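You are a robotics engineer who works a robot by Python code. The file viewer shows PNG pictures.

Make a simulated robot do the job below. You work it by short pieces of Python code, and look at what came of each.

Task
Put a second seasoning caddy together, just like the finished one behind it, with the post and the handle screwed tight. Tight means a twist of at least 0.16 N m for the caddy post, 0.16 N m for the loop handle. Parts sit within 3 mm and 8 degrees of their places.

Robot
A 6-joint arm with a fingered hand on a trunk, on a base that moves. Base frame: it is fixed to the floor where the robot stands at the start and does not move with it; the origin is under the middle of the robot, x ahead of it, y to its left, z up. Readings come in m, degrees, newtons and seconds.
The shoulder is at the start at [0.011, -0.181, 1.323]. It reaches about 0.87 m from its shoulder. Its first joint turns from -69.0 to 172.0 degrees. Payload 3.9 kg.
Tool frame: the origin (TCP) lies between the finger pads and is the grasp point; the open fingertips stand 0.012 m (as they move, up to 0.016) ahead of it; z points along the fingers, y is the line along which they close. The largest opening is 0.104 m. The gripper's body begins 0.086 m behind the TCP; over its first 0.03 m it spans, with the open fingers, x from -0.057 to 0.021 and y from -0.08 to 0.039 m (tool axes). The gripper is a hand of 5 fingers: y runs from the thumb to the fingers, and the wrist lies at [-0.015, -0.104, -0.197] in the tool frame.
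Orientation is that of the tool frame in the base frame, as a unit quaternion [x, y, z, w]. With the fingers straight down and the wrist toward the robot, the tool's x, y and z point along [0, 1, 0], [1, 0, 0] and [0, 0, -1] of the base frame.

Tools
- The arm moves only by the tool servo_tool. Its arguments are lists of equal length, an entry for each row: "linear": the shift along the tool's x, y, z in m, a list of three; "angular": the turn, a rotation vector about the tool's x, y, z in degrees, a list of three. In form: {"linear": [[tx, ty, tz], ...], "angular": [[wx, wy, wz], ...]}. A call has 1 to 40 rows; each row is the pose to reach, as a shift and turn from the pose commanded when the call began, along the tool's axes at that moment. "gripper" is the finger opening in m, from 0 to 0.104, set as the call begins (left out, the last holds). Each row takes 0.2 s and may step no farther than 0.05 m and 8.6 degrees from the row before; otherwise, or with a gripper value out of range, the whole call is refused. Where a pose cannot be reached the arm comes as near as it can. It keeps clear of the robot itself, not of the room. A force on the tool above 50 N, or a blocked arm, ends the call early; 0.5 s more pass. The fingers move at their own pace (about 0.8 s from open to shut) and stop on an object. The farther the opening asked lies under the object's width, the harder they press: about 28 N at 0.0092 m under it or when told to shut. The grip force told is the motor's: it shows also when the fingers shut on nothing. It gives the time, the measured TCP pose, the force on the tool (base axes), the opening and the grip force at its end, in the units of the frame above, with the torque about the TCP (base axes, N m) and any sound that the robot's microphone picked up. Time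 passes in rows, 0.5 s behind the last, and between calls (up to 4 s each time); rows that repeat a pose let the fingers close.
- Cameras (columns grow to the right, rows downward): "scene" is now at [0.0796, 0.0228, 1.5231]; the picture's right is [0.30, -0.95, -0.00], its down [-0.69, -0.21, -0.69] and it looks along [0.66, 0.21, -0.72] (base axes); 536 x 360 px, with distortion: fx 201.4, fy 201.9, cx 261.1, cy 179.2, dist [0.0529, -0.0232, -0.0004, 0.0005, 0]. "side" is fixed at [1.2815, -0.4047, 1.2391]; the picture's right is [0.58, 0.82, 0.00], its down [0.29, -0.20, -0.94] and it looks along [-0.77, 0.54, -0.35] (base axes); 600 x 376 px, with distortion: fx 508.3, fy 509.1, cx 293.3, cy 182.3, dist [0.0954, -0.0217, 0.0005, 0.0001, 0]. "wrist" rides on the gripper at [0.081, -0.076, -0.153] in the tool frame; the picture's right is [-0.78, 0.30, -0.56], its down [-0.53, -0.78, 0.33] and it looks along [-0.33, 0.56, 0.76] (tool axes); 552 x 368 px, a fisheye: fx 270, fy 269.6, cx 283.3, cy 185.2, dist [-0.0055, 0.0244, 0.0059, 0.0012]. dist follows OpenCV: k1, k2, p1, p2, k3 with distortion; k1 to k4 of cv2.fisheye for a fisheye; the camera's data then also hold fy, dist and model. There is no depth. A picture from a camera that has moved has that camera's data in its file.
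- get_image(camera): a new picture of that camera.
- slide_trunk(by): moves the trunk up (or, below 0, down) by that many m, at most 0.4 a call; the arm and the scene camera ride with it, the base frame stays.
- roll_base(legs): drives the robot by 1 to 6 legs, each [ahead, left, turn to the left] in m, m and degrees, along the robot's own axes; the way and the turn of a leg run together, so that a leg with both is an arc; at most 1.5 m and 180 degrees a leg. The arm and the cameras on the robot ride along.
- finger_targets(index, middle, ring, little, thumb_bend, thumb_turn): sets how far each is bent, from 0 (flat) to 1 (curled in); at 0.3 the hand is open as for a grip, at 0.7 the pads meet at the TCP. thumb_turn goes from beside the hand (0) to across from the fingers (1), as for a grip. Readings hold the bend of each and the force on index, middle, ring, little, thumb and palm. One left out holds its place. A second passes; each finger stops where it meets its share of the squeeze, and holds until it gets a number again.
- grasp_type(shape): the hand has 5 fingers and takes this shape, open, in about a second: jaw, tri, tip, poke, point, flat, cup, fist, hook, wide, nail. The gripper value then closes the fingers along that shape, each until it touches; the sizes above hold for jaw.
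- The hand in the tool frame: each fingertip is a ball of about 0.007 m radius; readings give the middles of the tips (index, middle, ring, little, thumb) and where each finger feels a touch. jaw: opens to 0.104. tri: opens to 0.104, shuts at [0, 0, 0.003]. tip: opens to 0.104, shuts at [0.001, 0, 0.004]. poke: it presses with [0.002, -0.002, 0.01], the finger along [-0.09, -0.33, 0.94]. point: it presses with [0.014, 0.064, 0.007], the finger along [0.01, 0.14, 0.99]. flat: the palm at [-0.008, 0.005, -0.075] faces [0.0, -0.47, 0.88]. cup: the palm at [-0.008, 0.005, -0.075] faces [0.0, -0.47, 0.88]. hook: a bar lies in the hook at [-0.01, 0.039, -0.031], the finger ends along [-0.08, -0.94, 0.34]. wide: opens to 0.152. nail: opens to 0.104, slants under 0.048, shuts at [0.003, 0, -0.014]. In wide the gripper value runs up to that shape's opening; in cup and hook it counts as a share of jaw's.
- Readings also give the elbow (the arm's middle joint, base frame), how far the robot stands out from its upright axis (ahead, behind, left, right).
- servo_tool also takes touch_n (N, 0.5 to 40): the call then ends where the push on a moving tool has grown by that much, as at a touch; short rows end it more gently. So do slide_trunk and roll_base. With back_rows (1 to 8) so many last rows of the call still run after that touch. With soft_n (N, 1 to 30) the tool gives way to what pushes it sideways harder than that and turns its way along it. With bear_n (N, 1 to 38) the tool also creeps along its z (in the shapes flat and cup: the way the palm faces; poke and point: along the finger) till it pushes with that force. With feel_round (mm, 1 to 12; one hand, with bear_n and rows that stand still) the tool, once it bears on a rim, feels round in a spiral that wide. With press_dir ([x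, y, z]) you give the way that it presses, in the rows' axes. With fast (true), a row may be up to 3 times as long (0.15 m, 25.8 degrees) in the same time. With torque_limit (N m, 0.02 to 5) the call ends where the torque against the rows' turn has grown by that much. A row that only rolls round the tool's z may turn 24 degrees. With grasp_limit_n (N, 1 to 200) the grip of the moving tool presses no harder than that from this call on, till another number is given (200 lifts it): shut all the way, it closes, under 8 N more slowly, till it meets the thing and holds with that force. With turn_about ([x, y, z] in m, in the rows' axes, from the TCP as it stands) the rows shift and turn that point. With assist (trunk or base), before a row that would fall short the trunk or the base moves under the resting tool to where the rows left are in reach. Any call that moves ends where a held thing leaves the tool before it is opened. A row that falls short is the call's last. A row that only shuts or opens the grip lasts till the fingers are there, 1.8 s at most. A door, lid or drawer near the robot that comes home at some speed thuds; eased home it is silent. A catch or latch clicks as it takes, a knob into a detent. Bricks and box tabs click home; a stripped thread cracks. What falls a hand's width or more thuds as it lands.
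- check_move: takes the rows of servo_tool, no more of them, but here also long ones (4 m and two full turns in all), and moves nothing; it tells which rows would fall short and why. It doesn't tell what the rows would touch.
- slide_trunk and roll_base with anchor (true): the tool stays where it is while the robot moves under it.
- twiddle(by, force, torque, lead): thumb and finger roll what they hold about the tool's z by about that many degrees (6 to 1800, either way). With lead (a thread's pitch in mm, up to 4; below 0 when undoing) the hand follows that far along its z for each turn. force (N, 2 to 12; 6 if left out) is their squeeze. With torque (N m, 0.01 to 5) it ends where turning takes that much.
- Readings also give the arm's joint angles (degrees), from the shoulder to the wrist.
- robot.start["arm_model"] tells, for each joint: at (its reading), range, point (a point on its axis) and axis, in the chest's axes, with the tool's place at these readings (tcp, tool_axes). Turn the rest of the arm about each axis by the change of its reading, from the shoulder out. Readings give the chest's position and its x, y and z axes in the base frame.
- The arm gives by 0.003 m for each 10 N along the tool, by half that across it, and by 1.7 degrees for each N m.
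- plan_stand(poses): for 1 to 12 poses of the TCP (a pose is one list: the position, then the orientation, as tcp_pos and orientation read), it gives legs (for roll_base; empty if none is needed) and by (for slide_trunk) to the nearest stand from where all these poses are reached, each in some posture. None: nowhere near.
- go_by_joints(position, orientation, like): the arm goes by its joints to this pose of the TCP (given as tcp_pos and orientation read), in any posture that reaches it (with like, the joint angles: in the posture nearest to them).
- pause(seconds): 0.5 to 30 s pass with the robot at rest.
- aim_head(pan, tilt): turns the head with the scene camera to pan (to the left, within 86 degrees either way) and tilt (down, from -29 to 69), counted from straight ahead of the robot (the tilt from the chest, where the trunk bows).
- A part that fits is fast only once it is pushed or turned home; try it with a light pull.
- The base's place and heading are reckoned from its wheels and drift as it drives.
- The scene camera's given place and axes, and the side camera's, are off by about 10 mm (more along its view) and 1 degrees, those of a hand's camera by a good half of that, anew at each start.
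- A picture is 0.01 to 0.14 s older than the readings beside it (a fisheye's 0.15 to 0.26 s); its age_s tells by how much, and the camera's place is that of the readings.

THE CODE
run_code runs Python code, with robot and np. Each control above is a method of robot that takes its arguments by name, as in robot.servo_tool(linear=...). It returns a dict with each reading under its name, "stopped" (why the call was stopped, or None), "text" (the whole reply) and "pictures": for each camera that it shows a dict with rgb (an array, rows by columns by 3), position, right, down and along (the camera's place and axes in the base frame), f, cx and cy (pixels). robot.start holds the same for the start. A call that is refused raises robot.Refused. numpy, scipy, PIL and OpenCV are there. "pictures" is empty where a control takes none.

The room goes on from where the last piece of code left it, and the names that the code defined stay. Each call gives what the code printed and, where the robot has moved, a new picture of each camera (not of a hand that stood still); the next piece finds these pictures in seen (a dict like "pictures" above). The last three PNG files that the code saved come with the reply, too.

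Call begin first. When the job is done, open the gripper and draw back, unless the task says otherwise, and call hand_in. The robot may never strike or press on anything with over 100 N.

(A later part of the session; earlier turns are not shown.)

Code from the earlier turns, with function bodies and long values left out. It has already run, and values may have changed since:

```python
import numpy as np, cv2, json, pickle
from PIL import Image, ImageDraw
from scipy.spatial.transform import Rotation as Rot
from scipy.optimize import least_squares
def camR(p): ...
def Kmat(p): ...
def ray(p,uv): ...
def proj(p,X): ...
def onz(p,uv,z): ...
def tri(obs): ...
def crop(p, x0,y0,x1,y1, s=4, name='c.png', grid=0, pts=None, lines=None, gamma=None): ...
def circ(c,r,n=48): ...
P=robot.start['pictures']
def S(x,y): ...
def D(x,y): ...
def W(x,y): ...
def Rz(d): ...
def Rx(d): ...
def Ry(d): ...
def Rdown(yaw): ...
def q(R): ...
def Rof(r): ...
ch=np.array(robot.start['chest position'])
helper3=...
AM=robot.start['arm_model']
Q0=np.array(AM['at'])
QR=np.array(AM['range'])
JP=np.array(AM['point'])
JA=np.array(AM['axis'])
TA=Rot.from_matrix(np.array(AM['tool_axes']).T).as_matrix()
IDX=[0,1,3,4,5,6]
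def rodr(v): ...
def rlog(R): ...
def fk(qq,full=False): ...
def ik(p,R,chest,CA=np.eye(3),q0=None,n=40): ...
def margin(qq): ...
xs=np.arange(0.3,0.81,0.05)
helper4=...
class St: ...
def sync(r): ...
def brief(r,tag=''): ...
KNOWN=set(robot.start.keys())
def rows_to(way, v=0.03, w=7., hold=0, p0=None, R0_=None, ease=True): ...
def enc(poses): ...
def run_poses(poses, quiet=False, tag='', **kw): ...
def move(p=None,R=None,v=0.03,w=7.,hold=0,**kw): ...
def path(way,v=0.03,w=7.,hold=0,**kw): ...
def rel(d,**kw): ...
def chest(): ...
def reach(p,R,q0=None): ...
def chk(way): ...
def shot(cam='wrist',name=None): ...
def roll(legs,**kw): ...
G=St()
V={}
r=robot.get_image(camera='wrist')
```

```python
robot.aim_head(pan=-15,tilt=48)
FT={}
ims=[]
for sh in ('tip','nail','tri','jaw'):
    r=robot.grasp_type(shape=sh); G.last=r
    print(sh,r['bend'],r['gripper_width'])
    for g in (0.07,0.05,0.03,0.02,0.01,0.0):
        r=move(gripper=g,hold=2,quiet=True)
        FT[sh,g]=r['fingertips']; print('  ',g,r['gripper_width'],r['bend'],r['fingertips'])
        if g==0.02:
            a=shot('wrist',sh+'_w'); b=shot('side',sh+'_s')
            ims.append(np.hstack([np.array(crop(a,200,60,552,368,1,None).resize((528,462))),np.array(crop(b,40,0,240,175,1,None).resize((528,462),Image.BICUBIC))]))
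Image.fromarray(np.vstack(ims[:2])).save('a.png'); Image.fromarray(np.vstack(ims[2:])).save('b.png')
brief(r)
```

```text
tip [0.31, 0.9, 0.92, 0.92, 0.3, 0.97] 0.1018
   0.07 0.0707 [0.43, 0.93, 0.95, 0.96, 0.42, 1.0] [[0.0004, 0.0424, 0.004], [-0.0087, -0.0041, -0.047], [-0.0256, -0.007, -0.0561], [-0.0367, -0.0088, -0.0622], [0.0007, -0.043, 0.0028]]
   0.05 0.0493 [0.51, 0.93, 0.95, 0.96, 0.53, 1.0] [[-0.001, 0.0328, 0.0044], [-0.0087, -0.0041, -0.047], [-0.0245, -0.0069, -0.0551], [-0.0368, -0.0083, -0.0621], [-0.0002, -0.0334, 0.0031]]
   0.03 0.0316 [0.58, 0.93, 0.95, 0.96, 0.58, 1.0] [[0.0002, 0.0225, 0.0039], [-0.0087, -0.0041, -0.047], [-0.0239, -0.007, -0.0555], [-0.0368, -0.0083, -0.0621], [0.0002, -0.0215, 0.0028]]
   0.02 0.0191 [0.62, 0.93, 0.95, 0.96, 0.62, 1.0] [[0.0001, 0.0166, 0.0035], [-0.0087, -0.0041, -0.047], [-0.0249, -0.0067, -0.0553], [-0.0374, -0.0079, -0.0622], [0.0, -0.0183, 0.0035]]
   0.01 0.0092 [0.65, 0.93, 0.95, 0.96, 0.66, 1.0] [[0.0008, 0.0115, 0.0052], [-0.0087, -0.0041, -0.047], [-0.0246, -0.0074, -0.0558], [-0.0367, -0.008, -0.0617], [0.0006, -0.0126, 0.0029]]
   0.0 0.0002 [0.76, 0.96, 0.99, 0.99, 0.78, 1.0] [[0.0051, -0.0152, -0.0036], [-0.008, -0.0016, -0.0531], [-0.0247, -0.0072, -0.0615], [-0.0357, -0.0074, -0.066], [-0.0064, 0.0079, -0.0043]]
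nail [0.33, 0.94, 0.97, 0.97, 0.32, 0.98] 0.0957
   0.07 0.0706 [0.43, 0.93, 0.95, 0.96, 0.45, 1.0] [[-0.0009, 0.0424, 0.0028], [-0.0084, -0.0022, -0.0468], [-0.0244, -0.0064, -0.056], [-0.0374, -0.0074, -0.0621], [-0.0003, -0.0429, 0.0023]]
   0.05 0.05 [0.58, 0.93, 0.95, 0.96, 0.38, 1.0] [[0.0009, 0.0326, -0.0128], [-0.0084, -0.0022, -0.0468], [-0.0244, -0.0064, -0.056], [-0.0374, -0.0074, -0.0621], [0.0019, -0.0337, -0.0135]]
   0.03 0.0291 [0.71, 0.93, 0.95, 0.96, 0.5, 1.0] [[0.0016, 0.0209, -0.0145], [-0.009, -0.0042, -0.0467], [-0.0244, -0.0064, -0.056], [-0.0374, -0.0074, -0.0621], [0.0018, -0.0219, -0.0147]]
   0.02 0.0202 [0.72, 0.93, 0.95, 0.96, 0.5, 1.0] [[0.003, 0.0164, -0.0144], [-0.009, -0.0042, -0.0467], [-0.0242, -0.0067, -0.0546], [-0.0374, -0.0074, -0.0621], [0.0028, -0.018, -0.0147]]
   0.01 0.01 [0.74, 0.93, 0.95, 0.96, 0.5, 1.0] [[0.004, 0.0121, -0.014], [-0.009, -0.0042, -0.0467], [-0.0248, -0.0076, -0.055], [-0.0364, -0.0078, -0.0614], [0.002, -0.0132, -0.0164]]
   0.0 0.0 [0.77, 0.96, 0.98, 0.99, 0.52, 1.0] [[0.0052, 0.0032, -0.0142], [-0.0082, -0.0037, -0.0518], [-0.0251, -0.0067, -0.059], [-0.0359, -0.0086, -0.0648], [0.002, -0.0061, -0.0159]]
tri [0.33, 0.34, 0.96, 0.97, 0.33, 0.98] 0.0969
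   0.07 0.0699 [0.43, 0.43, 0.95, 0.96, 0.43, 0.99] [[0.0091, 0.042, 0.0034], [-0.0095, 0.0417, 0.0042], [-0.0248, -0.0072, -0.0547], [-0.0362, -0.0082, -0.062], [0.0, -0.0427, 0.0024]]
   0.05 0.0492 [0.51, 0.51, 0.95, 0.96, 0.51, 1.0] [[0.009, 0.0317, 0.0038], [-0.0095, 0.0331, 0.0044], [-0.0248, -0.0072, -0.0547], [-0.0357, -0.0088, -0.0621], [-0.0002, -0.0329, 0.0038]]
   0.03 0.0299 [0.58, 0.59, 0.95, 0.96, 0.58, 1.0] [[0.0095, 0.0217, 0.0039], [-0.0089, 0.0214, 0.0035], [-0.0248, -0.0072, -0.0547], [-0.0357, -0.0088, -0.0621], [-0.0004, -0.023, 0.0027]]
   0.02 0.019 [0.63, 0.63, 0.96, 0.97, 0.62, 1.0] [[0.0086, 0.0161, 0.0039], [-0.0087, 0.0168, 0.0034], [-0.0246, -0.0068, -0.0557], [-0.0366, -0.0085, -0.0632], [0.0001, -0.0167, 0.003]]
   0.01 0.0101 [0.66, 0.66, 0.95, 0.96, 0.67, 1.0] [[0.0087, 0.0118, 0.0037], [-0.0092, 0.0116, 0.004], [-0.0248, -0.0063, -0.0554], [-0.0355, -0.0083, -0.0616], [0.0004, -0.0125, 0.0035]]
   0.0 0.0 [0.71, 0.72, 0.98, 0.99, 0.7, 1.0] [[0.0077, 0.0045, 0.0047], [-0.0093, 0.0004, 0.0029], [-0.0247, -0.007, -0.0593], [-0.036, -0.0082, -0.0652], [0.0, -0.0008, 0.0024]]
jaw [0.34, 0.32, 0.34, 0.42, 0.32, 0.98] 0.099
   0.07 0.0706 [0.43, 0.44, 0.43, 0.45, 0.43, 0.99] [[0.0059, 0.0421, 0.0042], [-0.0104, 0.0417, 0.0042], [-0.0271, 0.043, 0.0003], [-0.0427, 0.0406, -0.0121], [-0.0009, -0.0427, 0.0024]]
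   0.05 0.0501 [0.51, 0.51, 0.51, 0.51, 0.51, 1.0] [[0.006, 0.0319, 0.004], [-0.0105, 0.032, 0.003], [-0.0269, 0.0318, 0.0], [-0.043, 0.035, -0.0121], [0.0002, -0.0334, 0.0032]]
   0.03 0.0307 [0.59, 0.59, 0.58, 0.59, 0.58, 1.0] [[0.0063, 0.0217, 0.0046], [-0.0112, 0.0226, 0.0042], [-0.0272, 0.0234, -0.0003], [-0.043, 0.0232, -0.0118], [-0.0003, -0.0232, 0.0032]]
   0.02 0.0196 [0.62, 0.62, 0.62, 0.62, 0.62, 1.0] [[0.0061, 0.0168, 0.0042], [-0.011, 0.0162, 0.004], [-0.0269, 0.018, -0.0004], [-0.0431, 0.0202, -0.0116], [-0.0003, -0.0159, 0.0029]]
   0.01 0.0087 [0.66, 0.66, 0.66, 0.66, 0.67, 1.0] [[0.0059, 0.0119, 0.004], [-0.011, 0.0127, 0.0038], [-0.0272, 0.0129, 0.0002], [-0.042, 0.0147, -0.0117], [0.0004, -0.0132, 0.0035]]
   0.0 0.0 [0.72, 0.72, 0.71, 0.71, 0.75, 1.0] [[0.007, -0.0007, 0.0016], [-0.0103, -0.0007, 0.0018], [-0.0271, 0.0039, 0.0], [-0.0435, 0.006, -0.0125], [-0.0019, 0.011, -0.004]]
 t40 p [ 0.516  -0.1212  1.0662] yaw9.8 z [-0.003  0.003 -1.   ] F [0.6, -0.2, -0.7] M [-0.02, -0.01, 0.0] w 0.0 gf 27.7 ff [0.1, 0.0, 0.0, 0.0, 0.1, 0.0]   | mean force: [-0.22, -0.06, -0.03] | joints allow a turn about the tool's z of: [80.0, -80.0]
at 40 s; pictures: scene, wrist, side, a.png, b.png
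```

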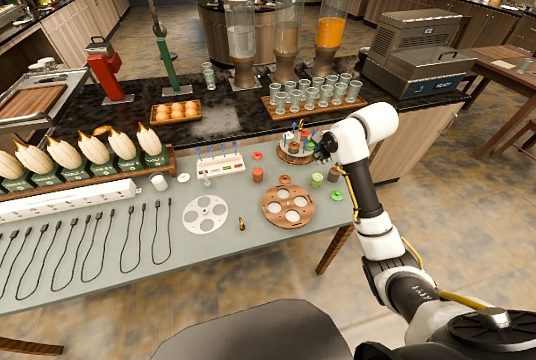

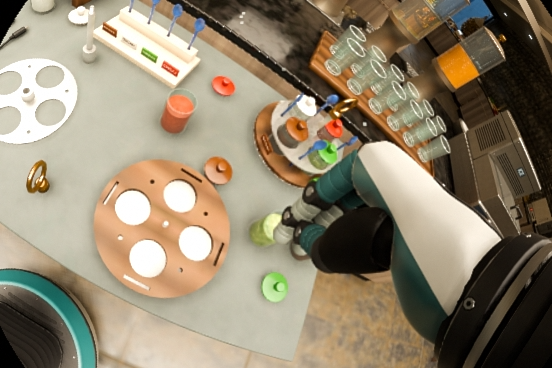

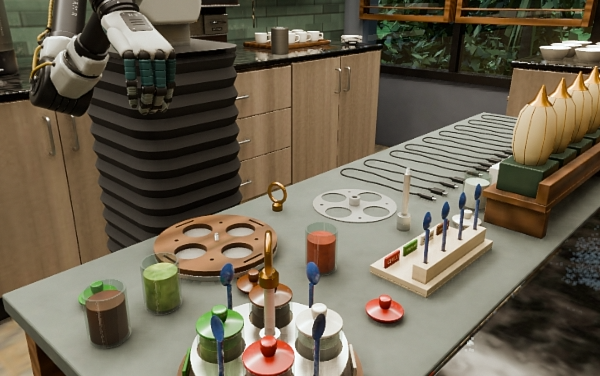

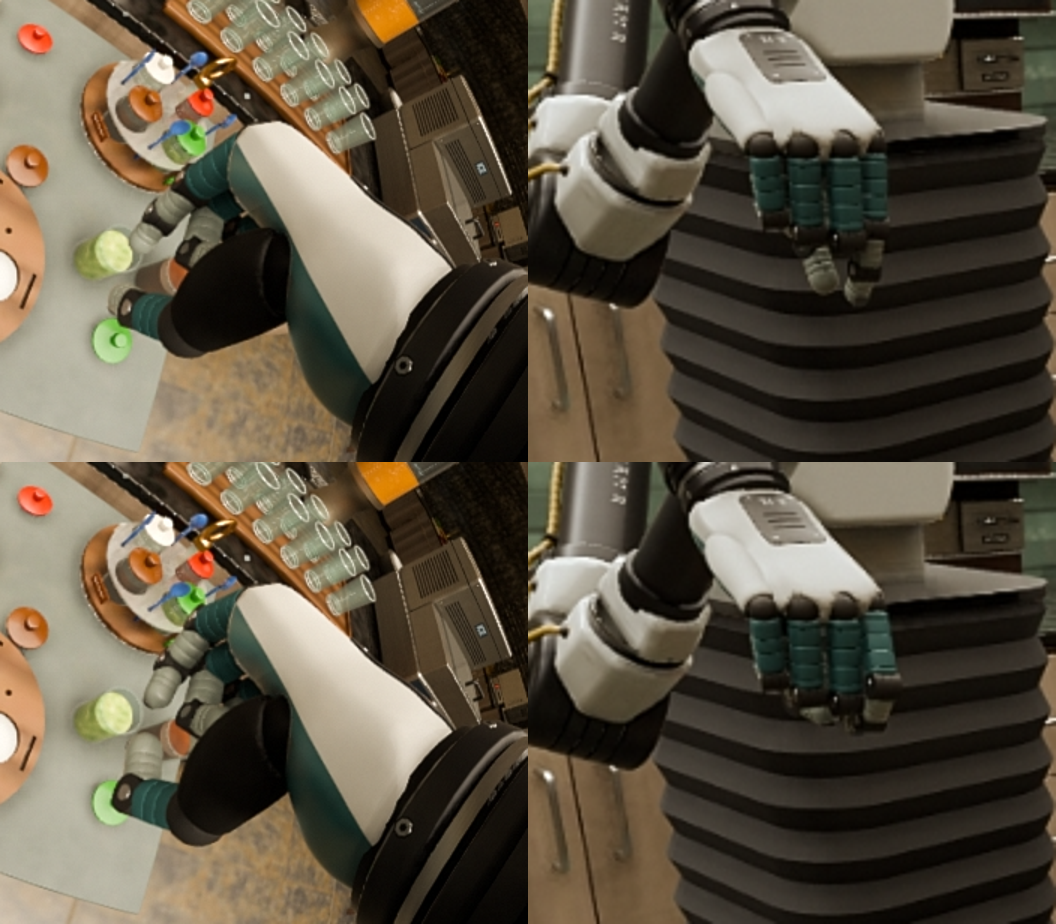

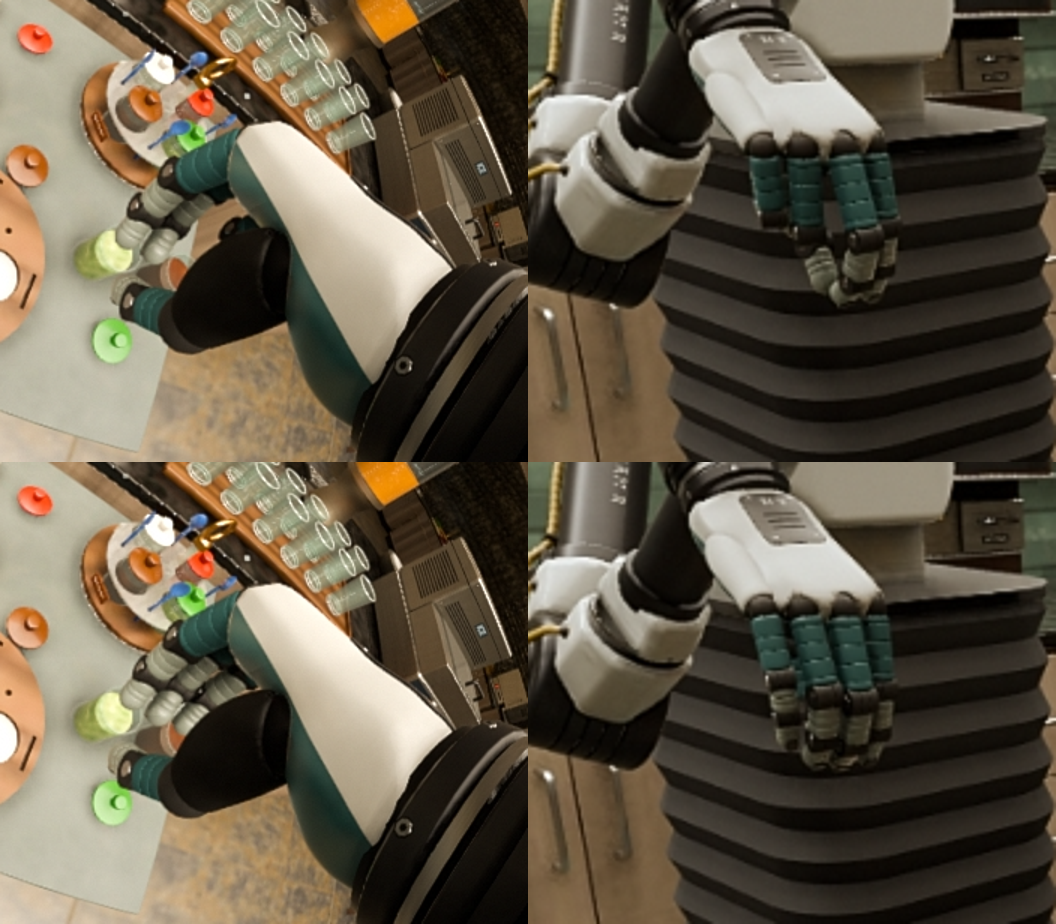

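```python
r=robot.grasp_type(shape='tip'); G.last=r
move(gripper=0.03,hold=1)
w0=V['s_wrist']; Rs=Rof(robot.start)
CT=Rs.T@(w0['position']-np.array(robot.start['tcp_pos'])); CR=camR(w0)@Rs
print(CT,CR)
def lookpose(X,R,dist,uv=(220,180)):
    pp=dict(w0); pp['right'],pp['down'],pp['along']=CR; pp['position']=CT
    d=ray(pp,uv); return np.array(X)-R@(CT+dist*d)
B0=np.array([0.535,-0.052,0.825])
plan=[]
for (yaw,tx,ty,dist,uv) in [(10,0,0,0.30,(220,180)),(-25,0,0,0.30,(200,200)),(-45,0,0,0.33,(200,220)),(-20,0,-20,0.30,(200,180)),(10,15,0,0.30,(220,130)),(40,0,0,0.30,(200,180)),(70,0,0,0.30,(200,180)),(90,0,0,0.30,(200,200)),(50,-15,-10,0.3,(180,200)),(20,-25,15,0.3,(200,180)),(20,0,25,0.3,(200,180)),(10,0,0,0.38,(150,220))]:
    R=Rdown(yaw)@Rx(tx)@Ry(ty); p=lookpose(B0,R,dist,uv); print(yaw,tx,ty,p,p+R@CT,reach(p,R)); plan.append((p,R))
```

```text
t43 p [ 0.516  -0.1212  1.0662] yaw9.8 z [-0.003  0.003 -1.   ] F [0.3, 0.5, 0.4] M [-0.06, -0.04, -0.02] w 0.028 gf 0.0 ff [0.0, 0.0, 0.0, 0.0, 0.1, 0.0]   | mean force: [0.18, -0.13, 0.06] | joints allow a turn about the tool's z of: [80.0, -80.0]
[ 0.0815 -0.0776 -0.1534] [[-0.7752  0.2957 -0.5582]
 [-0.5352 -0.7768  0.3318]
 [-0.3354  0.5559  0.7606]]
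10 0 0 [ 0.4747 -0.1041  0.9305] [ 0.3841 -0.0372  1.0839] (array([  2.,  17.,   0., 117.,  14., -81.,   8.]), np.float64(0.0), np.float64(27.0))
-25 0 0 [ 0.4772 -0.0777  0.9449] [0.4413 0.029  1.0983] (array([  8.,  -5.,   0., 112., -24., -87.,  28.]), np.float64(0.0), np.float64(18.0))
-45 0 0 [ 0.4885 -0.0509  0.9784] [0.4913 0.0616 1.1317] (array([ 17., -14.,   0., 104., -43., -94.,  42.]), np.float64(0.0), np.float64(9.0))
-20 0 -20 [ 0.4739 -0.048   0.9514] [0.4452 0.0998 1.0677] (array([ 13., -18.,   0., 100., -50., -84.,  15.]), np.float64(0.1), np.float64(5.0))
10 15 0 [ 0.4661 -0.137   0.9325] [ 0.4172 -0.0629  1.1007] (array([ 10.,  22.,   0., 111.,  22., -97.,   7.]), np.float64(0.0), np.float64(18.0))
40 0 0 [ 0.5282 -0.1353  0.9379] [ 0.4163 -0.1227  1.0913] (array([ 13.,  31.,   0., 101.,  48., -79., -22.]), np.float64(0.0), np.float64(36.0))
70 0 0 [ 0.5707 -0.1275  0.9379] [ 0.4675 -0.1725  1.0913] (array([ 33.,  27.,   0.,  76.,  57., -93., -60.]), np.float64(0.0), np.float64(22.0))
90 0 0 [ 0.5827 -0.0935  0.9449] [ 0.5012 -0.1711  1.0983] (array([  45.,   20.,    0.,   60.,   53., -103.,  -81.]), np.float64(0.1), np.float64(12.0))
50 -15 -10 [ 0.5265 -0.1301  0.9477] [ 0.3737 -0.1459  1.0598] (array([  1.,  40.,   0., 108.,  60., -55., -34.]), np.float64(0.0), np.float64(36.0))
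20 -25 15 [ 0.4773 -0.1651  0.8851] [ 0.3307 -0.1769  1.0057] (array([-17.,  49.,   0., 104.,  78., -22., -21.]), np.float64(0.0), np.float64(40.0))
20 0 25 [ 0.5145 -0.1675  0.9023] [ 0.4385 -0.1855  1.0757] (array([  9.,  42.,   0.,  90.,  71., -65.,  -6.]), np.float64(0.0), np.float64(50.0))
10 0 0 [ 0.5327 -0.1381  1.0396] [ 0.4421 -0.0712  1.193 ] (array([ 19.,  28.,   0., 114.,  26., -94.,  11.]), np.float64(0.1), np.float64(21.0))
at 43 s; pictures: scene, wrist, side
```

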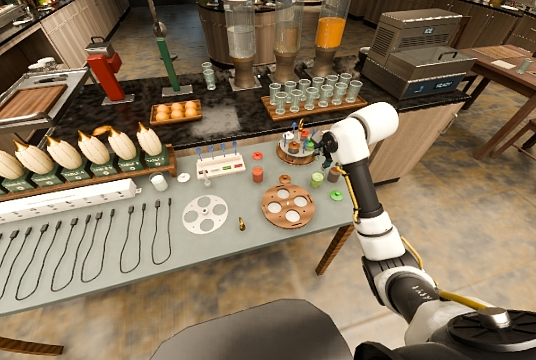

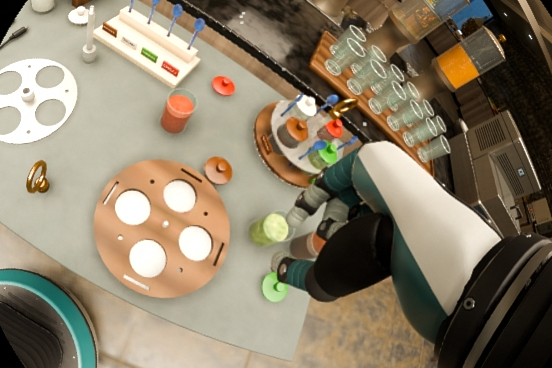

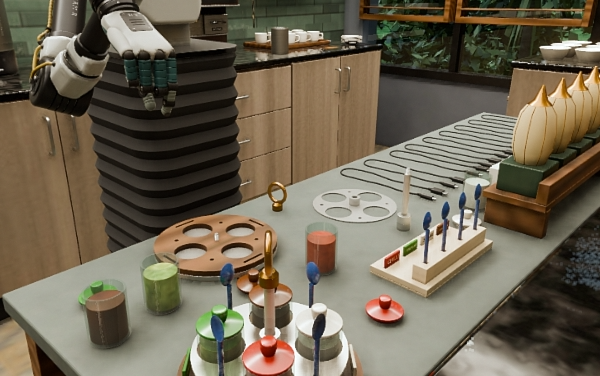

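```python
def sheet(ps,name,cols=3,s=1):
    a=[p['rgb'] if isinstance(p,dict) else np.array(p) for p in ps]
    h=max(x.shape[0] for x in a); w_=max(x.shape[1] for x in a)
    a=[np.pad(x,((0,h-x.shape[0]),(0,w_-x.shape[1]),(0,0))) for x in a]
    while len(a)%cols: a.append(np.zeros_like(a[0]))
    im=Image.fromarray(np.vstack([np.hstack(a[i:i+cols]) for i in range(0,len(a),cols)]))
    if s!=1: im=im.resize((int(im.width*s),int(im.height*s)),Image.BICUBIC)
    im.save(name)
cal=[]
for i,(p,R) in enumerate(plan):
    if i==9: p=p+[0.02,0,0.05]
    if i==10: p=p+[0.0,0,0.03]
    r=move(p,R,hold=3,quiet=True)
    a=shot('wrist','c%d'%i); cal.append(a); shot('side','cs%d'%i)
    print(i,r['stopped'],'err',(np.array(r['tcp_pos'])-p)*1000,np.degrees(rlog(R.T@Rof(r))),'cam in cmd tool',R.T@(a['position']-p),'in meas tool',a['R'].T@(a['position']-a['tcp']),r['chest position'],r['robot x, y, heading'])
    if r['stopped']: break
sheet(cal,'a.png')
```

```text
0 None err [-3.3867 -0.544   0.6938] [0.1473 0.1756 0.1834] cam in cmd tool [ 0.0806 -0.0787 -0.1548] in meas tool [ 0.0808 -0.0759 -0.1537] [-0.0368, 0.1006, 1.3223] [-0.0115, 0.113, 9.7]
1 None err [-0.2698  0.1179  1.5188] [-0.1668 -0.378  -0.0918] cam in cmd tool [ 0.0807 -0.0788 -0.1539] in meas tool [ 0.0798 -0.078  -0.1532] [-0.0368, 0.1033, 1.3235] [-0.0115, 0.113, 9.7]
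!! err 0.0274 12.1
2 None err [ -8.2084 -15.706  -20.9542] [  0.0878  -0.212  -12.0747] cam in cmd tool [ 0.0474 -0.0873 -0.1329] in meas tool [ 0.0817 -0.0774 -0.154 ] [-0.0367, 0.1037, 1.3235] [-0.0115, 0.113, 9.7]
!! err 0.0211 23.4
3 None err [  6.3869 -19.3678   5.4699] [ 2.3474 19.4055 12.8767] cam in cmd tool [ 0.0224 -0.0437 -0.177 ] in meas tool [ 0.0811 -0.0769 -0.1539] [-0.0368, 0.1035, 1.3235] [-0.0115, 0.113, 9.7]
4 None err [0.9445 1.6378 2.5406] [-0.5032  0.2778 -0.1   ] cam in cmd tool [ 0.082 -0.078 -0.156] in meas tool [ 0.0814 -0.077  -0.1535] [-0.0362, 0.0998, 1.322] [-0.0115, 0.113, 9.7]
5 None err [1.5498 3.2509 3.0652] [-0.0484 -0.1038 -0.3537] cam in cmd tool [ 0.0827 -0.0764 -0.1551] in meas tool [ 0.0815 -0.0791 -0.1522] [-0.036, 0.0993, 1.322] [-0.0115, 0.113, 9.7]
6 None err [1.5067 1.8223 2.5652] [-0.1527 -0.2059 -0.3028] cam in cmd tool [ 0.0817 -0.074  -0.1553] in meas tool [ 0.0824 -0.0754 -0.1532] [-0.0358, 0.1006, 1.3216] [-0.0116, 0.113, 9.7]
7 None err [2.1515 3.2431 3.3188] [0.     0.     0.1146] cam in cmd tool [ 0.081  -0.0734 -0.1545] in meas tool [ 0.083  -0.0768 -0.1512] [-0.0346, 0.0998, 1.323] [-0.0116, 0.113, 9.7]
8 None err [1.2856 0.787  1.1947] [-0.039  -0.2447 -0.2232] cam in cmd tool [ 0.0818 -0.076  -0.1528] in meas tool [ 0.0821 -0.0773 -0.1526] [-0.0366, 0.0994, 1.3229] [-0.0115, 0.113, 9.7]
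9 None err [0.951  0.9172 2.2936] [-0.6495  0.1266 -0.085 ] cam in cmd tool [ 0.0826 -0.0761 -0.1549] in meas tool [ 0.0821 -0.0763 -0.1542] [-0.0366, 0.0985, 1.3218] [-0.0115, 0.113, 9.7]
10 None err [1.5887 1.1103 1.1375] [-0.0464  0.2002 -0.3821] cam in cmd tool [ 0.0821 -0.0763 -0.1546] in meas tool [ 0.0822 -0.0775 -0.1536] [-0.0363, 0.0984, 1.3219] [-0.0116, 0.113, 9.7]
11 None err [0.6156 3.7631 2.8986] [-0.425   0.2069 -0.2274] cam in cmd tool [ 0.0848 -0.0763 -0.1555] in meas tool [ 0.0821 -0.0761 -0.1529] [-0.0369, 0.0995, 1.3218] [-0.0116, 0.1129, 9.7]
at 62 s; pictures: scene, wrist, side, a.png
```

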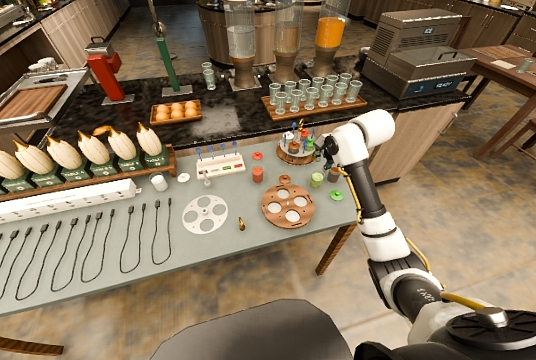

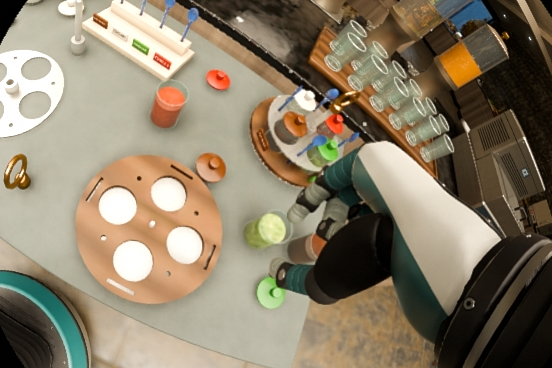

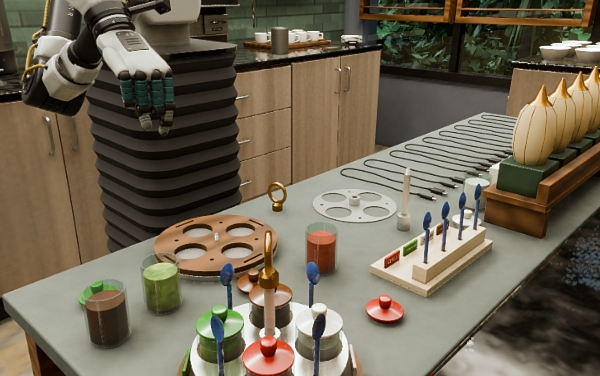

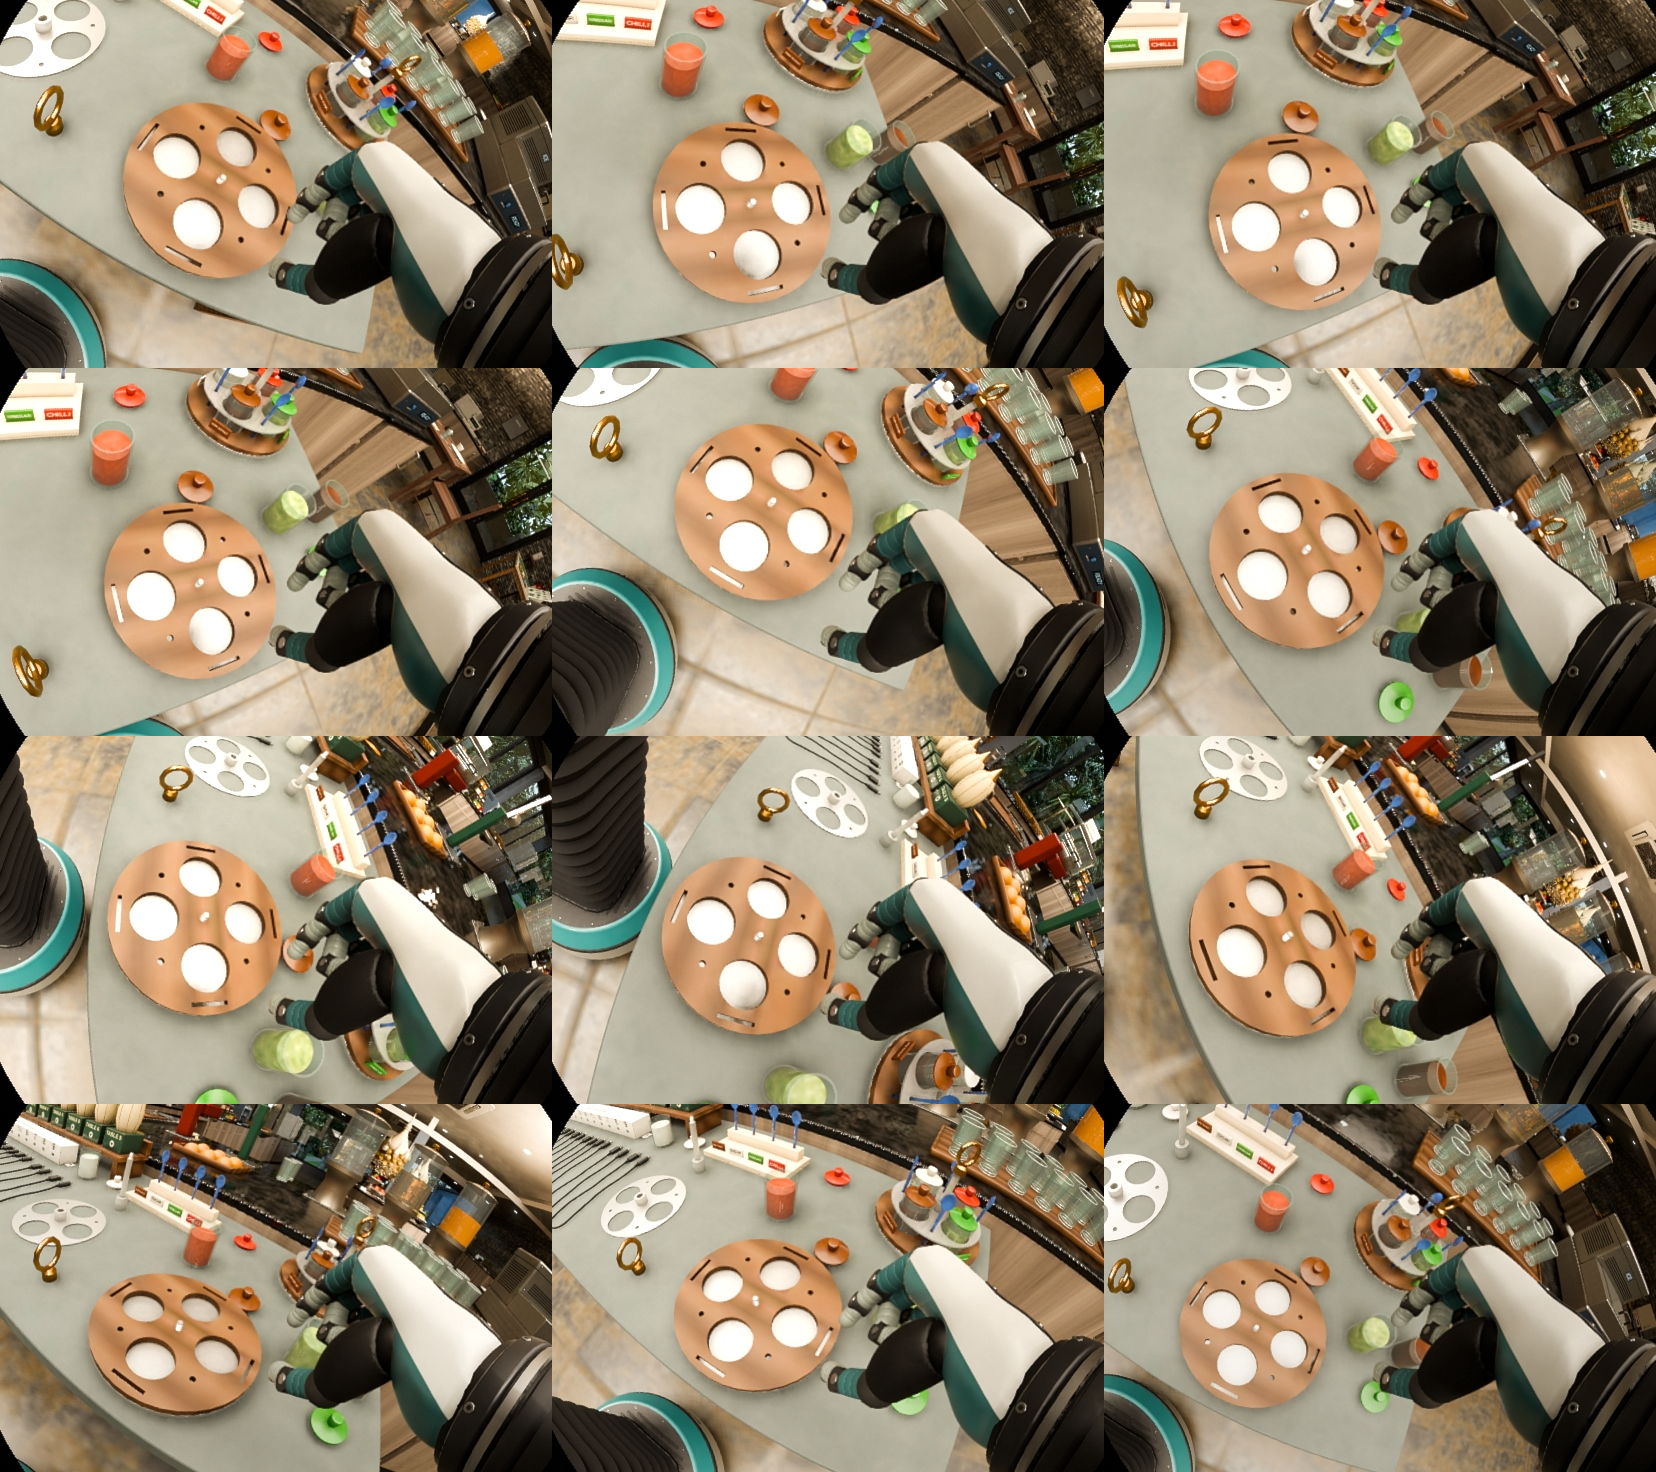

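```python
from scipy import ndimage as ndi
def woodmask(a):
    a=a.astype(float); return (a[...,0]-a[...,2]>55)&(a[...,0]>150)&(a[...,0]-a[...,1]>28)
obs=[]
for i,p in enumerate(cal):
    m=woodmask(p['rgb']); c=proj(p,B0)
    lab,n=ndi.label(m); 
    x,y=int(c[0]),int(c[1]); sub=lab[y-25:y+25,x-25:x+25]; k=np.bincount(sub[sub>0]).argmax()
    mm=lab==k; ff=ndi.binary_fill_holes(mm); hl,n=ndi.label(ff&~mm)
    L=[]
    for j in range(1,n+1):
        yy,xx=np.nonzero(hl==j)
        if len(xx)>8:
            X=onz(p,(xx.mean(),yy.mean()),0.825); L.append((len(xx),round(xx.mean(),1),round(yy.mean(),1),np.round(X[:2],3).tolist()))
    obs.append(L)
    if i in (0,6,11): print(i,L)
crop(cal[1],90,105,295,315,6,'a.png',grid=20)
```

```text
0 [(83, np.float64(248.0), np.float64(124.6), [0.624, -0.034]), (64, np.float64(277.6), np.float64(122.3), [0.666, -0.061]), (118, np.float64(147.4), np.float64(136.2), [0.513, 0.039]), (21, np.float64(201.9), np.float64(127.0), [0.571, 0.005]), (1166, np.float64(236.8), np.float64(145.8), [0.585, -0.042]), (1658, np.float64(177.0), np.float64(155.2), [0.521, 0.001]), (18, np.float64(267.8), np.float64(170.3), [0.59, -0.091]), (50, np.float64(221.0), np.float64(178.5), [0.536, -0.053]), (1392, np.float64(258.2), np.float64(205.2), [0.542, -0.105]), (34, np.float64(160.0), np.float64(193.4), [0.476, -0.014]), (2005, np.float64(197.9), np.float64(223.1), [0.479, -0.063]), (28, np.float64(240.5), np.float64(239.3), [0.495, -0.11]), (159, np.float64(182.8), np.float64(256.0), [0.442, -0.07])]
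6 [(81, np.float64(199.3), np.float64(112.5), [0.519, 0.041]), (1297, np.float64(200.2), np.float64(140.4), [0.528, 0.002]), (23, np.float64(161.0), np.float64(138.8), [0.483, -0.011]), (15, np.float64(237.7), np.float64(148.5), [0.577, 0.008]), (1879, np.float64(153.7), np.float64(180.0), [0.486, -0.061]), (180, np.float64(118.2), np.float64(177.9), [0.449, -0.069]), (1288, np.float64(244.9), np.float64(185.6), [0.592, -0.039]), (86, np.float64(272.8), np.float64(187.3), [0.631, -0.031]), (52, np.float64(204.3), np.float64(180.1), [0.541, -0.046]), (1850, np.float64(204.9), np.float64(230.9), [0.549, -0.102]), (29, np.float64(160.4), np.float64(224.7), [0.502, -0.105]), (20, np.float64(246.0), np.float64(224.8), [0.597, -0.086]), (124, np.float64(207.7), np.float64(267.4), [0.556, -0.14])]
11 [(83, np.float64(181.3), np.float64(171.8), [0.626, -0.033]), (1018, np.float64(168.7), np.float64(192.8), [0.587, -0.041]), (18, np.float64(138.7), np.float64(178.1), [0.572, 0.006]), (92, np.float64(93.9), np.float64(189.2), [0.515, 0.04]), (1197, np.float64(117.3), np.float64(204.6), [0.523, 0.002]), (13, np.float64(195.9), np.float64(212.6), [0.592, -0.09]), (26, np.float64(151.7), np.float64(223.5), [0.536, -0.051]), (1120, np.float64(184.9), np.float64(244.4), [0.544, -0.105]), (23, np.float64(103.0), np.float64(237.2), [0.477, -0.013]), (1316, np.float64(132.6), np.float64(260.4), [0.48, -0.062]), (80, np.float64(209.3), np.float64(257.4), [0.552, -0.144]), (17, np.float64(167.4), np.float64(273.1), [0.497, -0.109]), (121, np.float64(119.9), np.float64(286.3), [0.442, -0.07])]
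at 62 s; pictures: a.png
```

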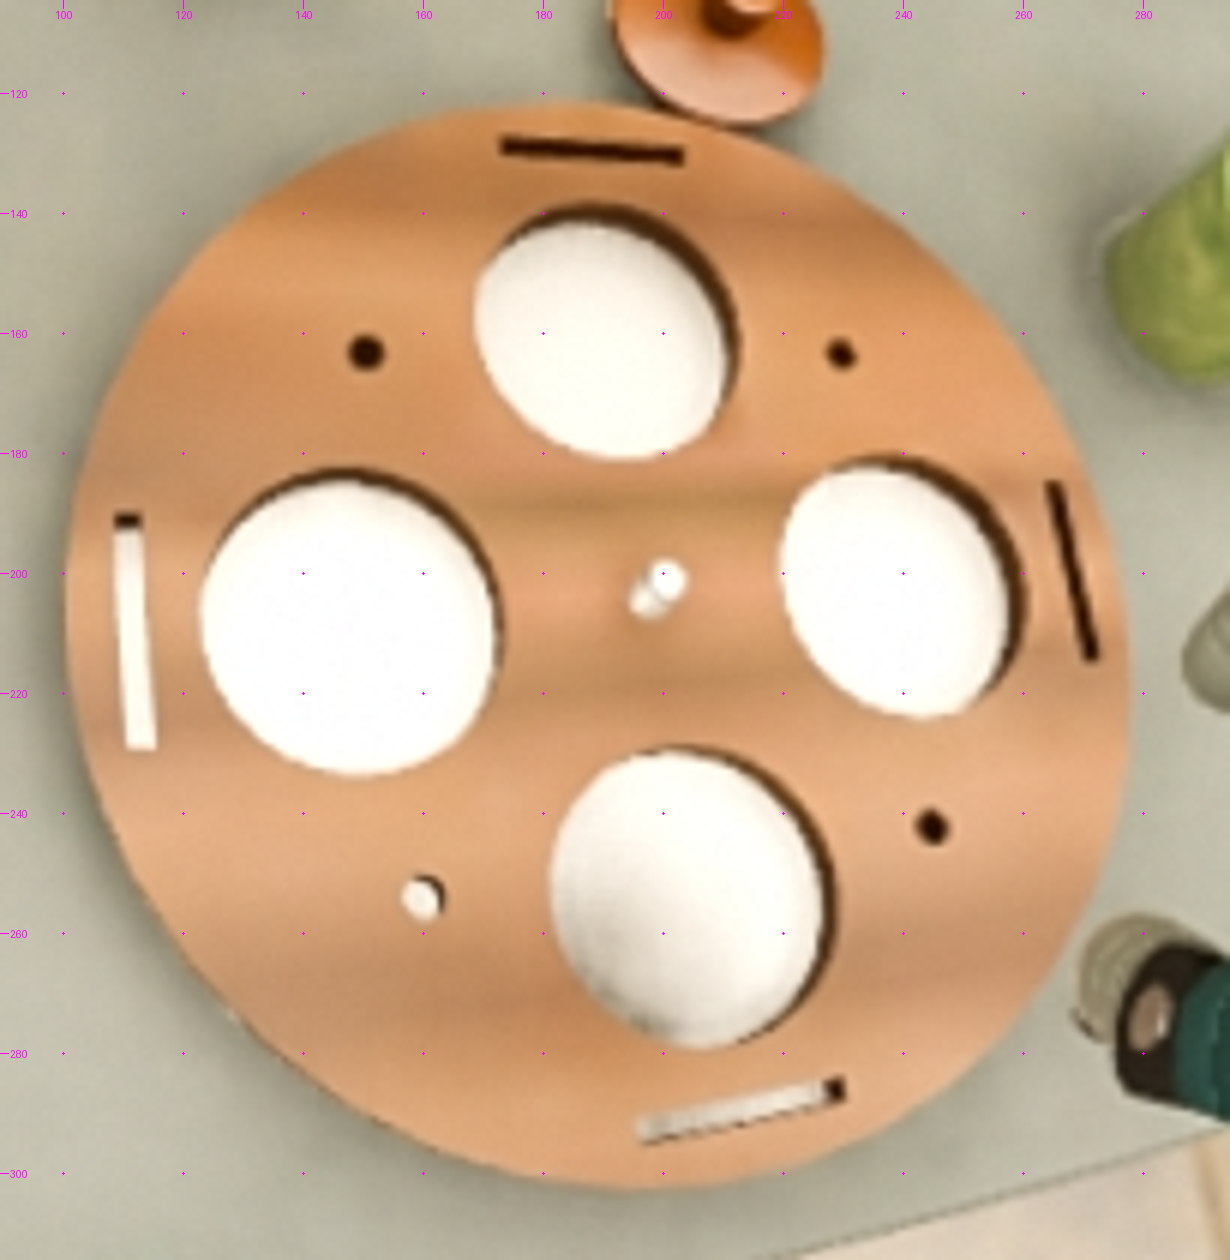

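```python
helper5 = r'''
from scipy import ndimage as ndi
def adj(p,x):
    """camera p with correction x=(rotvec deg in camera axes, shift mm in camera axes)"""
    o=dict(p); R=Rot.from_matrix(camR(p)).as_matrix()
    Rn=rodr(np.radians(x[:3])).T@R
    o['right'],o['down'],o['along']=Rn; o['position']=np.array(p['position'])+R.T@np.array(x[3:6])/1000
    return o
def samp(a,pts):
    return np.stack([ndi.map_coordinates(a[...,c],[pts[...,1],pts[...,0]],order=1,mode='nearest') for c in range(a.shape[2])],-1)
def findedges(p,uv,nrm,rng=3.,thr=14.,first=True,lin=False):
    """search from the face side (-rng) to the outside (+rng); returns offsets, ok"""
    a=p['rgb'].astype(float)
    if lin: a=255*(a/255)**2.2
    t=np.arange(-rng-0.75,rng+0.76,0.25)
    pr=samp(a,uv[:,None,:]+nrm[:,None,:]*t[None,:,None])
    pr=ndi.gaussian_filter1d(pr,1.5,axis=1)
    g=np.linalg.norm(np.gradient(pr,0.25,axis=1),axis=2)
    off=np.zeros(len(uv)); ok=np.zeros(len(uv),bool)
    for i in range(len(uv)):
        gi=g[i]; pk=[j for j in range(3,len(t)-3) if gi[j]>=gi[j-1] and gi[j]>gi[j+1] and gi[j]>max(thr,0.35*gi.max())]
        if not pk: continue
        j=pk[0] if first else max(pk,key=lambda j:gi[j]*np.exp(-0.5*(t[j]/rng)**2))
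        d=gi[j-1]-2*gi[j]+gi[j+1]; off[i]=t[j]+(0.25*0.5*(gi[j-1]-gi[j+1])/d if d<0 else 0); ok[i]=True
    h,w=a.shape[:2]; ok&=(uv[:,0]>4)&(uv[:,0]<w-5)&(uv[:,1]>4)&(uv[:,1]<h-5)
    return off,ok
def imnormals(p,X,N):
    """N: 3D outward normal in a horizontal plane; tangent = z x N"""
    T=np.cross([0,0,1.],N); uv=proj(p,X); tt=proj(p,X+1e-4*T)-uv; nn=proj(p,X+1e-4*N)-uv
    n=np.c_[tt[:,1],-tt[:,0]]; n/=np.linalg.norm(n,axis=1,keepdims=True); n*=np.sign((n*nn).sum(1))[:,None]
    return uv,n
def ring(c,r,n,sign=1):
    a=np.arange(n)*2*np.pi/n; N=np.c_[np.cos(a),np.sin(a),0*a]; return np.array(c)+r*N, sign*N
def pol(c,r,adeg,z=None):
    a=np.radians(adeg); o=np.array(c,float)+r*np.array([np.cos(a),np.sin(a),0])
    if z is not None: o[2]=z
    return o
def basemodel(b):
    c=b[:3]; a,rp,rw,ro=b[3:7]; Xs=[];Ns=[]
    for k in range(4):
        X,N=ring(pol(c,rp,a+90*k),rw,32,-1); Xs.append(X); Ns.append(N)
    X,N=ring(c,ro,96); Xs.append(X); Ns.append(N)
    return np.vstack(Xs),np.vstack(Ns)
'''
open('h5.py','w').write(helper5); exec(helper5)
# stage 1: centroids
b=np.array([0.535,-0.052,0.825,12.,0.054,0.026,0.104])
cen=[]
for i,p in enumerate(cal):
    for k in range(4):
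        X=pol(b[:3],0.069,b[3]+45+90*k)
        L=[o for o in obs[i] if o[0]<70]; d=[np.linalg.norm(np.array(o[3])-X[:2]) for o in L]
        if d and min(d)<0.012: o=L[int(np.argmin(d))]; cen.append((i,k,o[1],o[2]))
def f1(x):
    cs=[adj(p,x[:6]) for p in cal]
    return np.concatenate([proj(cs[i],pol(x[6:9],x[10],x[9]+45+90*k))-[u,v] for i,k,u,v in cen]+[x[3:6]/6.])
s=least_squares(f1,np.r_[np.zeros(6),b[:4],0.069],x_scale=[1]*6+[.001]*3+[1,.001],loss='soft_l1'); print(len(cen),s.x,np.std(s.fun))
HE=s.x[:6].copy(); b[:4]=s.x[6:10]
pv=np.zeros((len(cal),6))
for it in range(3):
    data=[]
    X,N=basemodel(b)
    for i,p in enumerate(cal):
        c=adj(adj(p,HE),pv[i]); uv,n=imnormals(c,X,N); off,ok=findedges(p,uv,n,rng=3 if it==0 else 2)
        data.append((ok,(uv+n*off[:,None])[ok],n[ok]))
    def f2(x):
        X,_=basemodel(x[6:13]); out=[]
        for i,p in enumerate(cal):
            ok,e,n=data[i]; c=adj(adj(p,x[:6]),x[13+6*i:19+6*i])
            rr=((proj(c,X[ok])-e)*n).sum(1)/0.3
            out.append(np.sign(rr)*np.sqrt(np.log1p(rr**2))*0.6)
            out.append(x[13+6*i:19+6*i]/[.1,.1,.1,.7,.7,.7])
        out.append(x[3:6]/6)
        return np.concatenate(out)
    x0=np.r_[HE,b,pv.ravel()]
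    s=least_squares(f2,x0,x_scale=[1]*6+[.001]*3+[1,.001,.001,.001]+[1]*pv.size,max_nfev=30)
    HE=s.x[:6]; b=s.x[6:13]; pv=s.x[13:].reshape(-1,6); print(HE,b,np.std(s.fun))
print(pv)
C=np.linalg.inv(s.jac.T@s.jac); print(np.sqrt(np.diag(C))[:13])
```

```text
48 [-0.6972 -0.0756  0.0984 -5.3906 -8.3599 -1.8836  0.5333 -0.0447  0.8229 11.0868  0.0689] 0.6135695132625255
[ 0.1036  0.0278  0.3809 -4.8466 -3.8357 -6.4521] [ 0.5334 -0.0444  0.8216 11.1741  0.0556  0.0276  0.107 ] 0.41811408052914106
[ 0.0817  0.047   0.4051 -4.9348 -3.9398 -6.5103] [ 0.5334 -0.0443  0.8217 11.1469  0.0555  0.0276  0.107 ] 0.4067281035988761
[ 0.0837  0.0486  0.4037 -4.9429 -3.9311 -6.5113] [ 0.5334 -0.0443  0.8217 11.1496  0.0555  0.0276  0.107 ] 0.4061151681540655
[[-0.0169 -0.0446 -0.0226 -0.6042  0.3274  0.2367]
 [-0.002  -0.0259  0.0137 -0.2812 -0.1674  0.2846]
 [-0.0029  0.0377 -0.0209  0.2146 -0.1068  0.3919]
 [ 0.1409 -0.0469  0.145   0.2831 -1.0768 -1.5195]
 [-0.0551 -0.0211 -0.0499 -0.0783  0.387   0.5928]
 [ 0.0543 -0.0067  0.0251  0.1327 -0.6063 -0.2257]
 [-0.0083  0.0292 -0.0264  0.2515  0.3902 -0.1687]
 [ 0.0109  0.0232  0.0101  0.2325 -0.1356 -0.3806]
 [ 0.1242  0.0434  0.0347  0.3878 -1.033  -0.5676]
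 [-0.0444  0.0047 -0.0257 -0.2786  0.6101  0.1771]
 [-0.0897 -0.0591 -0.0176 -0.4818  0.4334  0.1455]
 [-0.1111  0.0661 -0.0656  0.1545  0.9246  0.945 ]]
[0.1242 0.0998 0.1597 0.8972 0.6707 1.7515 0.0004 0.0004 0.0012 0.2112 0.0003 0.0002 0.0007]
at 62 s; pictures: none, as the robot has not moved
```

```python
sd=V['s_side']
for uv in [(38,46),(198,47),(95,58),(70,200),(208,190)]:
    d=ray(sd,uv); o=sd['position']; c=np.array([-0.004,-0.001]); t=((c-o[:2])@d[:2])/(d[:2]@d[:2]); print(uv,o+t*d)
sc=seen['scene']
for z in (1.10,1.12,1.14):
    X=onz(sc,[(150,358),(165,342),(190,326),(230,313),(280,299),(305,300),(325,312),(345,345)],z)
    print(z,((X-[-0.0116,0.113,0])@Rz(9.7))[:,:2].round(3).tolist())
c6=adj(cal[6],HE); c0=adj(cal[11],HE)
print('table edge',onz(c6,[(90,150),(88,220),(95,320),(110,70)],0.81), onz(c0,[(10,245),(150,325),(290,368)],0.81))
crop(sc,120,270,380,360,4,'a.png',grid=20)
X,N=basemodel(b); c=adj(adj(cal[9],HE),pv[9]); crop(c,80,160,270,320,6,'b.png',pts=proj(c,X))
```

```text
(38, 46) [-0.0345 -0.177   1.116 ]
(198, 47) [0.0713 0.1603 1.108 ]
(95, 58) [-0.0204 -0.0635  1.0853]
(70, 200) [-0.034  -0.1673  0.7398]
(208, 190) [0.0719 0.1613 0.7263]
1.1 [[0.131, 0.132], [0.145, 0.11], [0.155, 0.071], [0.155, 0.004], [0.153, -0.086], [0.14, -0.129], [0.115, -0.156], [0.068, -0.166]]
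1.12 [[0.128, 0.124], [0.142, 0.104], [0.152, 0.067], [0.152, 0.003], [0.149, -0.084], [0.137, -0.125], [0.113, -0.15], [0.068, -0.159]]
1.14 [[0.126, 0.116], [0.138, 0.097], [0.148, 0.062], [0.148, 0.001], [0.146, -0.081], [0.134, -0.12], [0.112, -0.144], [0.069, -0.153]]
table edge [[ 0.3986 -0.0362  0.81  ]
 [ 0.4182 -0.1111  0.81  ]
 [ 0.4403 -0.2064  0.81  ]
 [ 0.3799  0.0807  0.81  ]] [[ 0.3795  0.0883  0.81  ]
 [ 0.422  -0.1231  0.81  ]
 [ 0.4723 -0.3567  0.81  ]]
at 62 s; pictures: a.png, b.png
```

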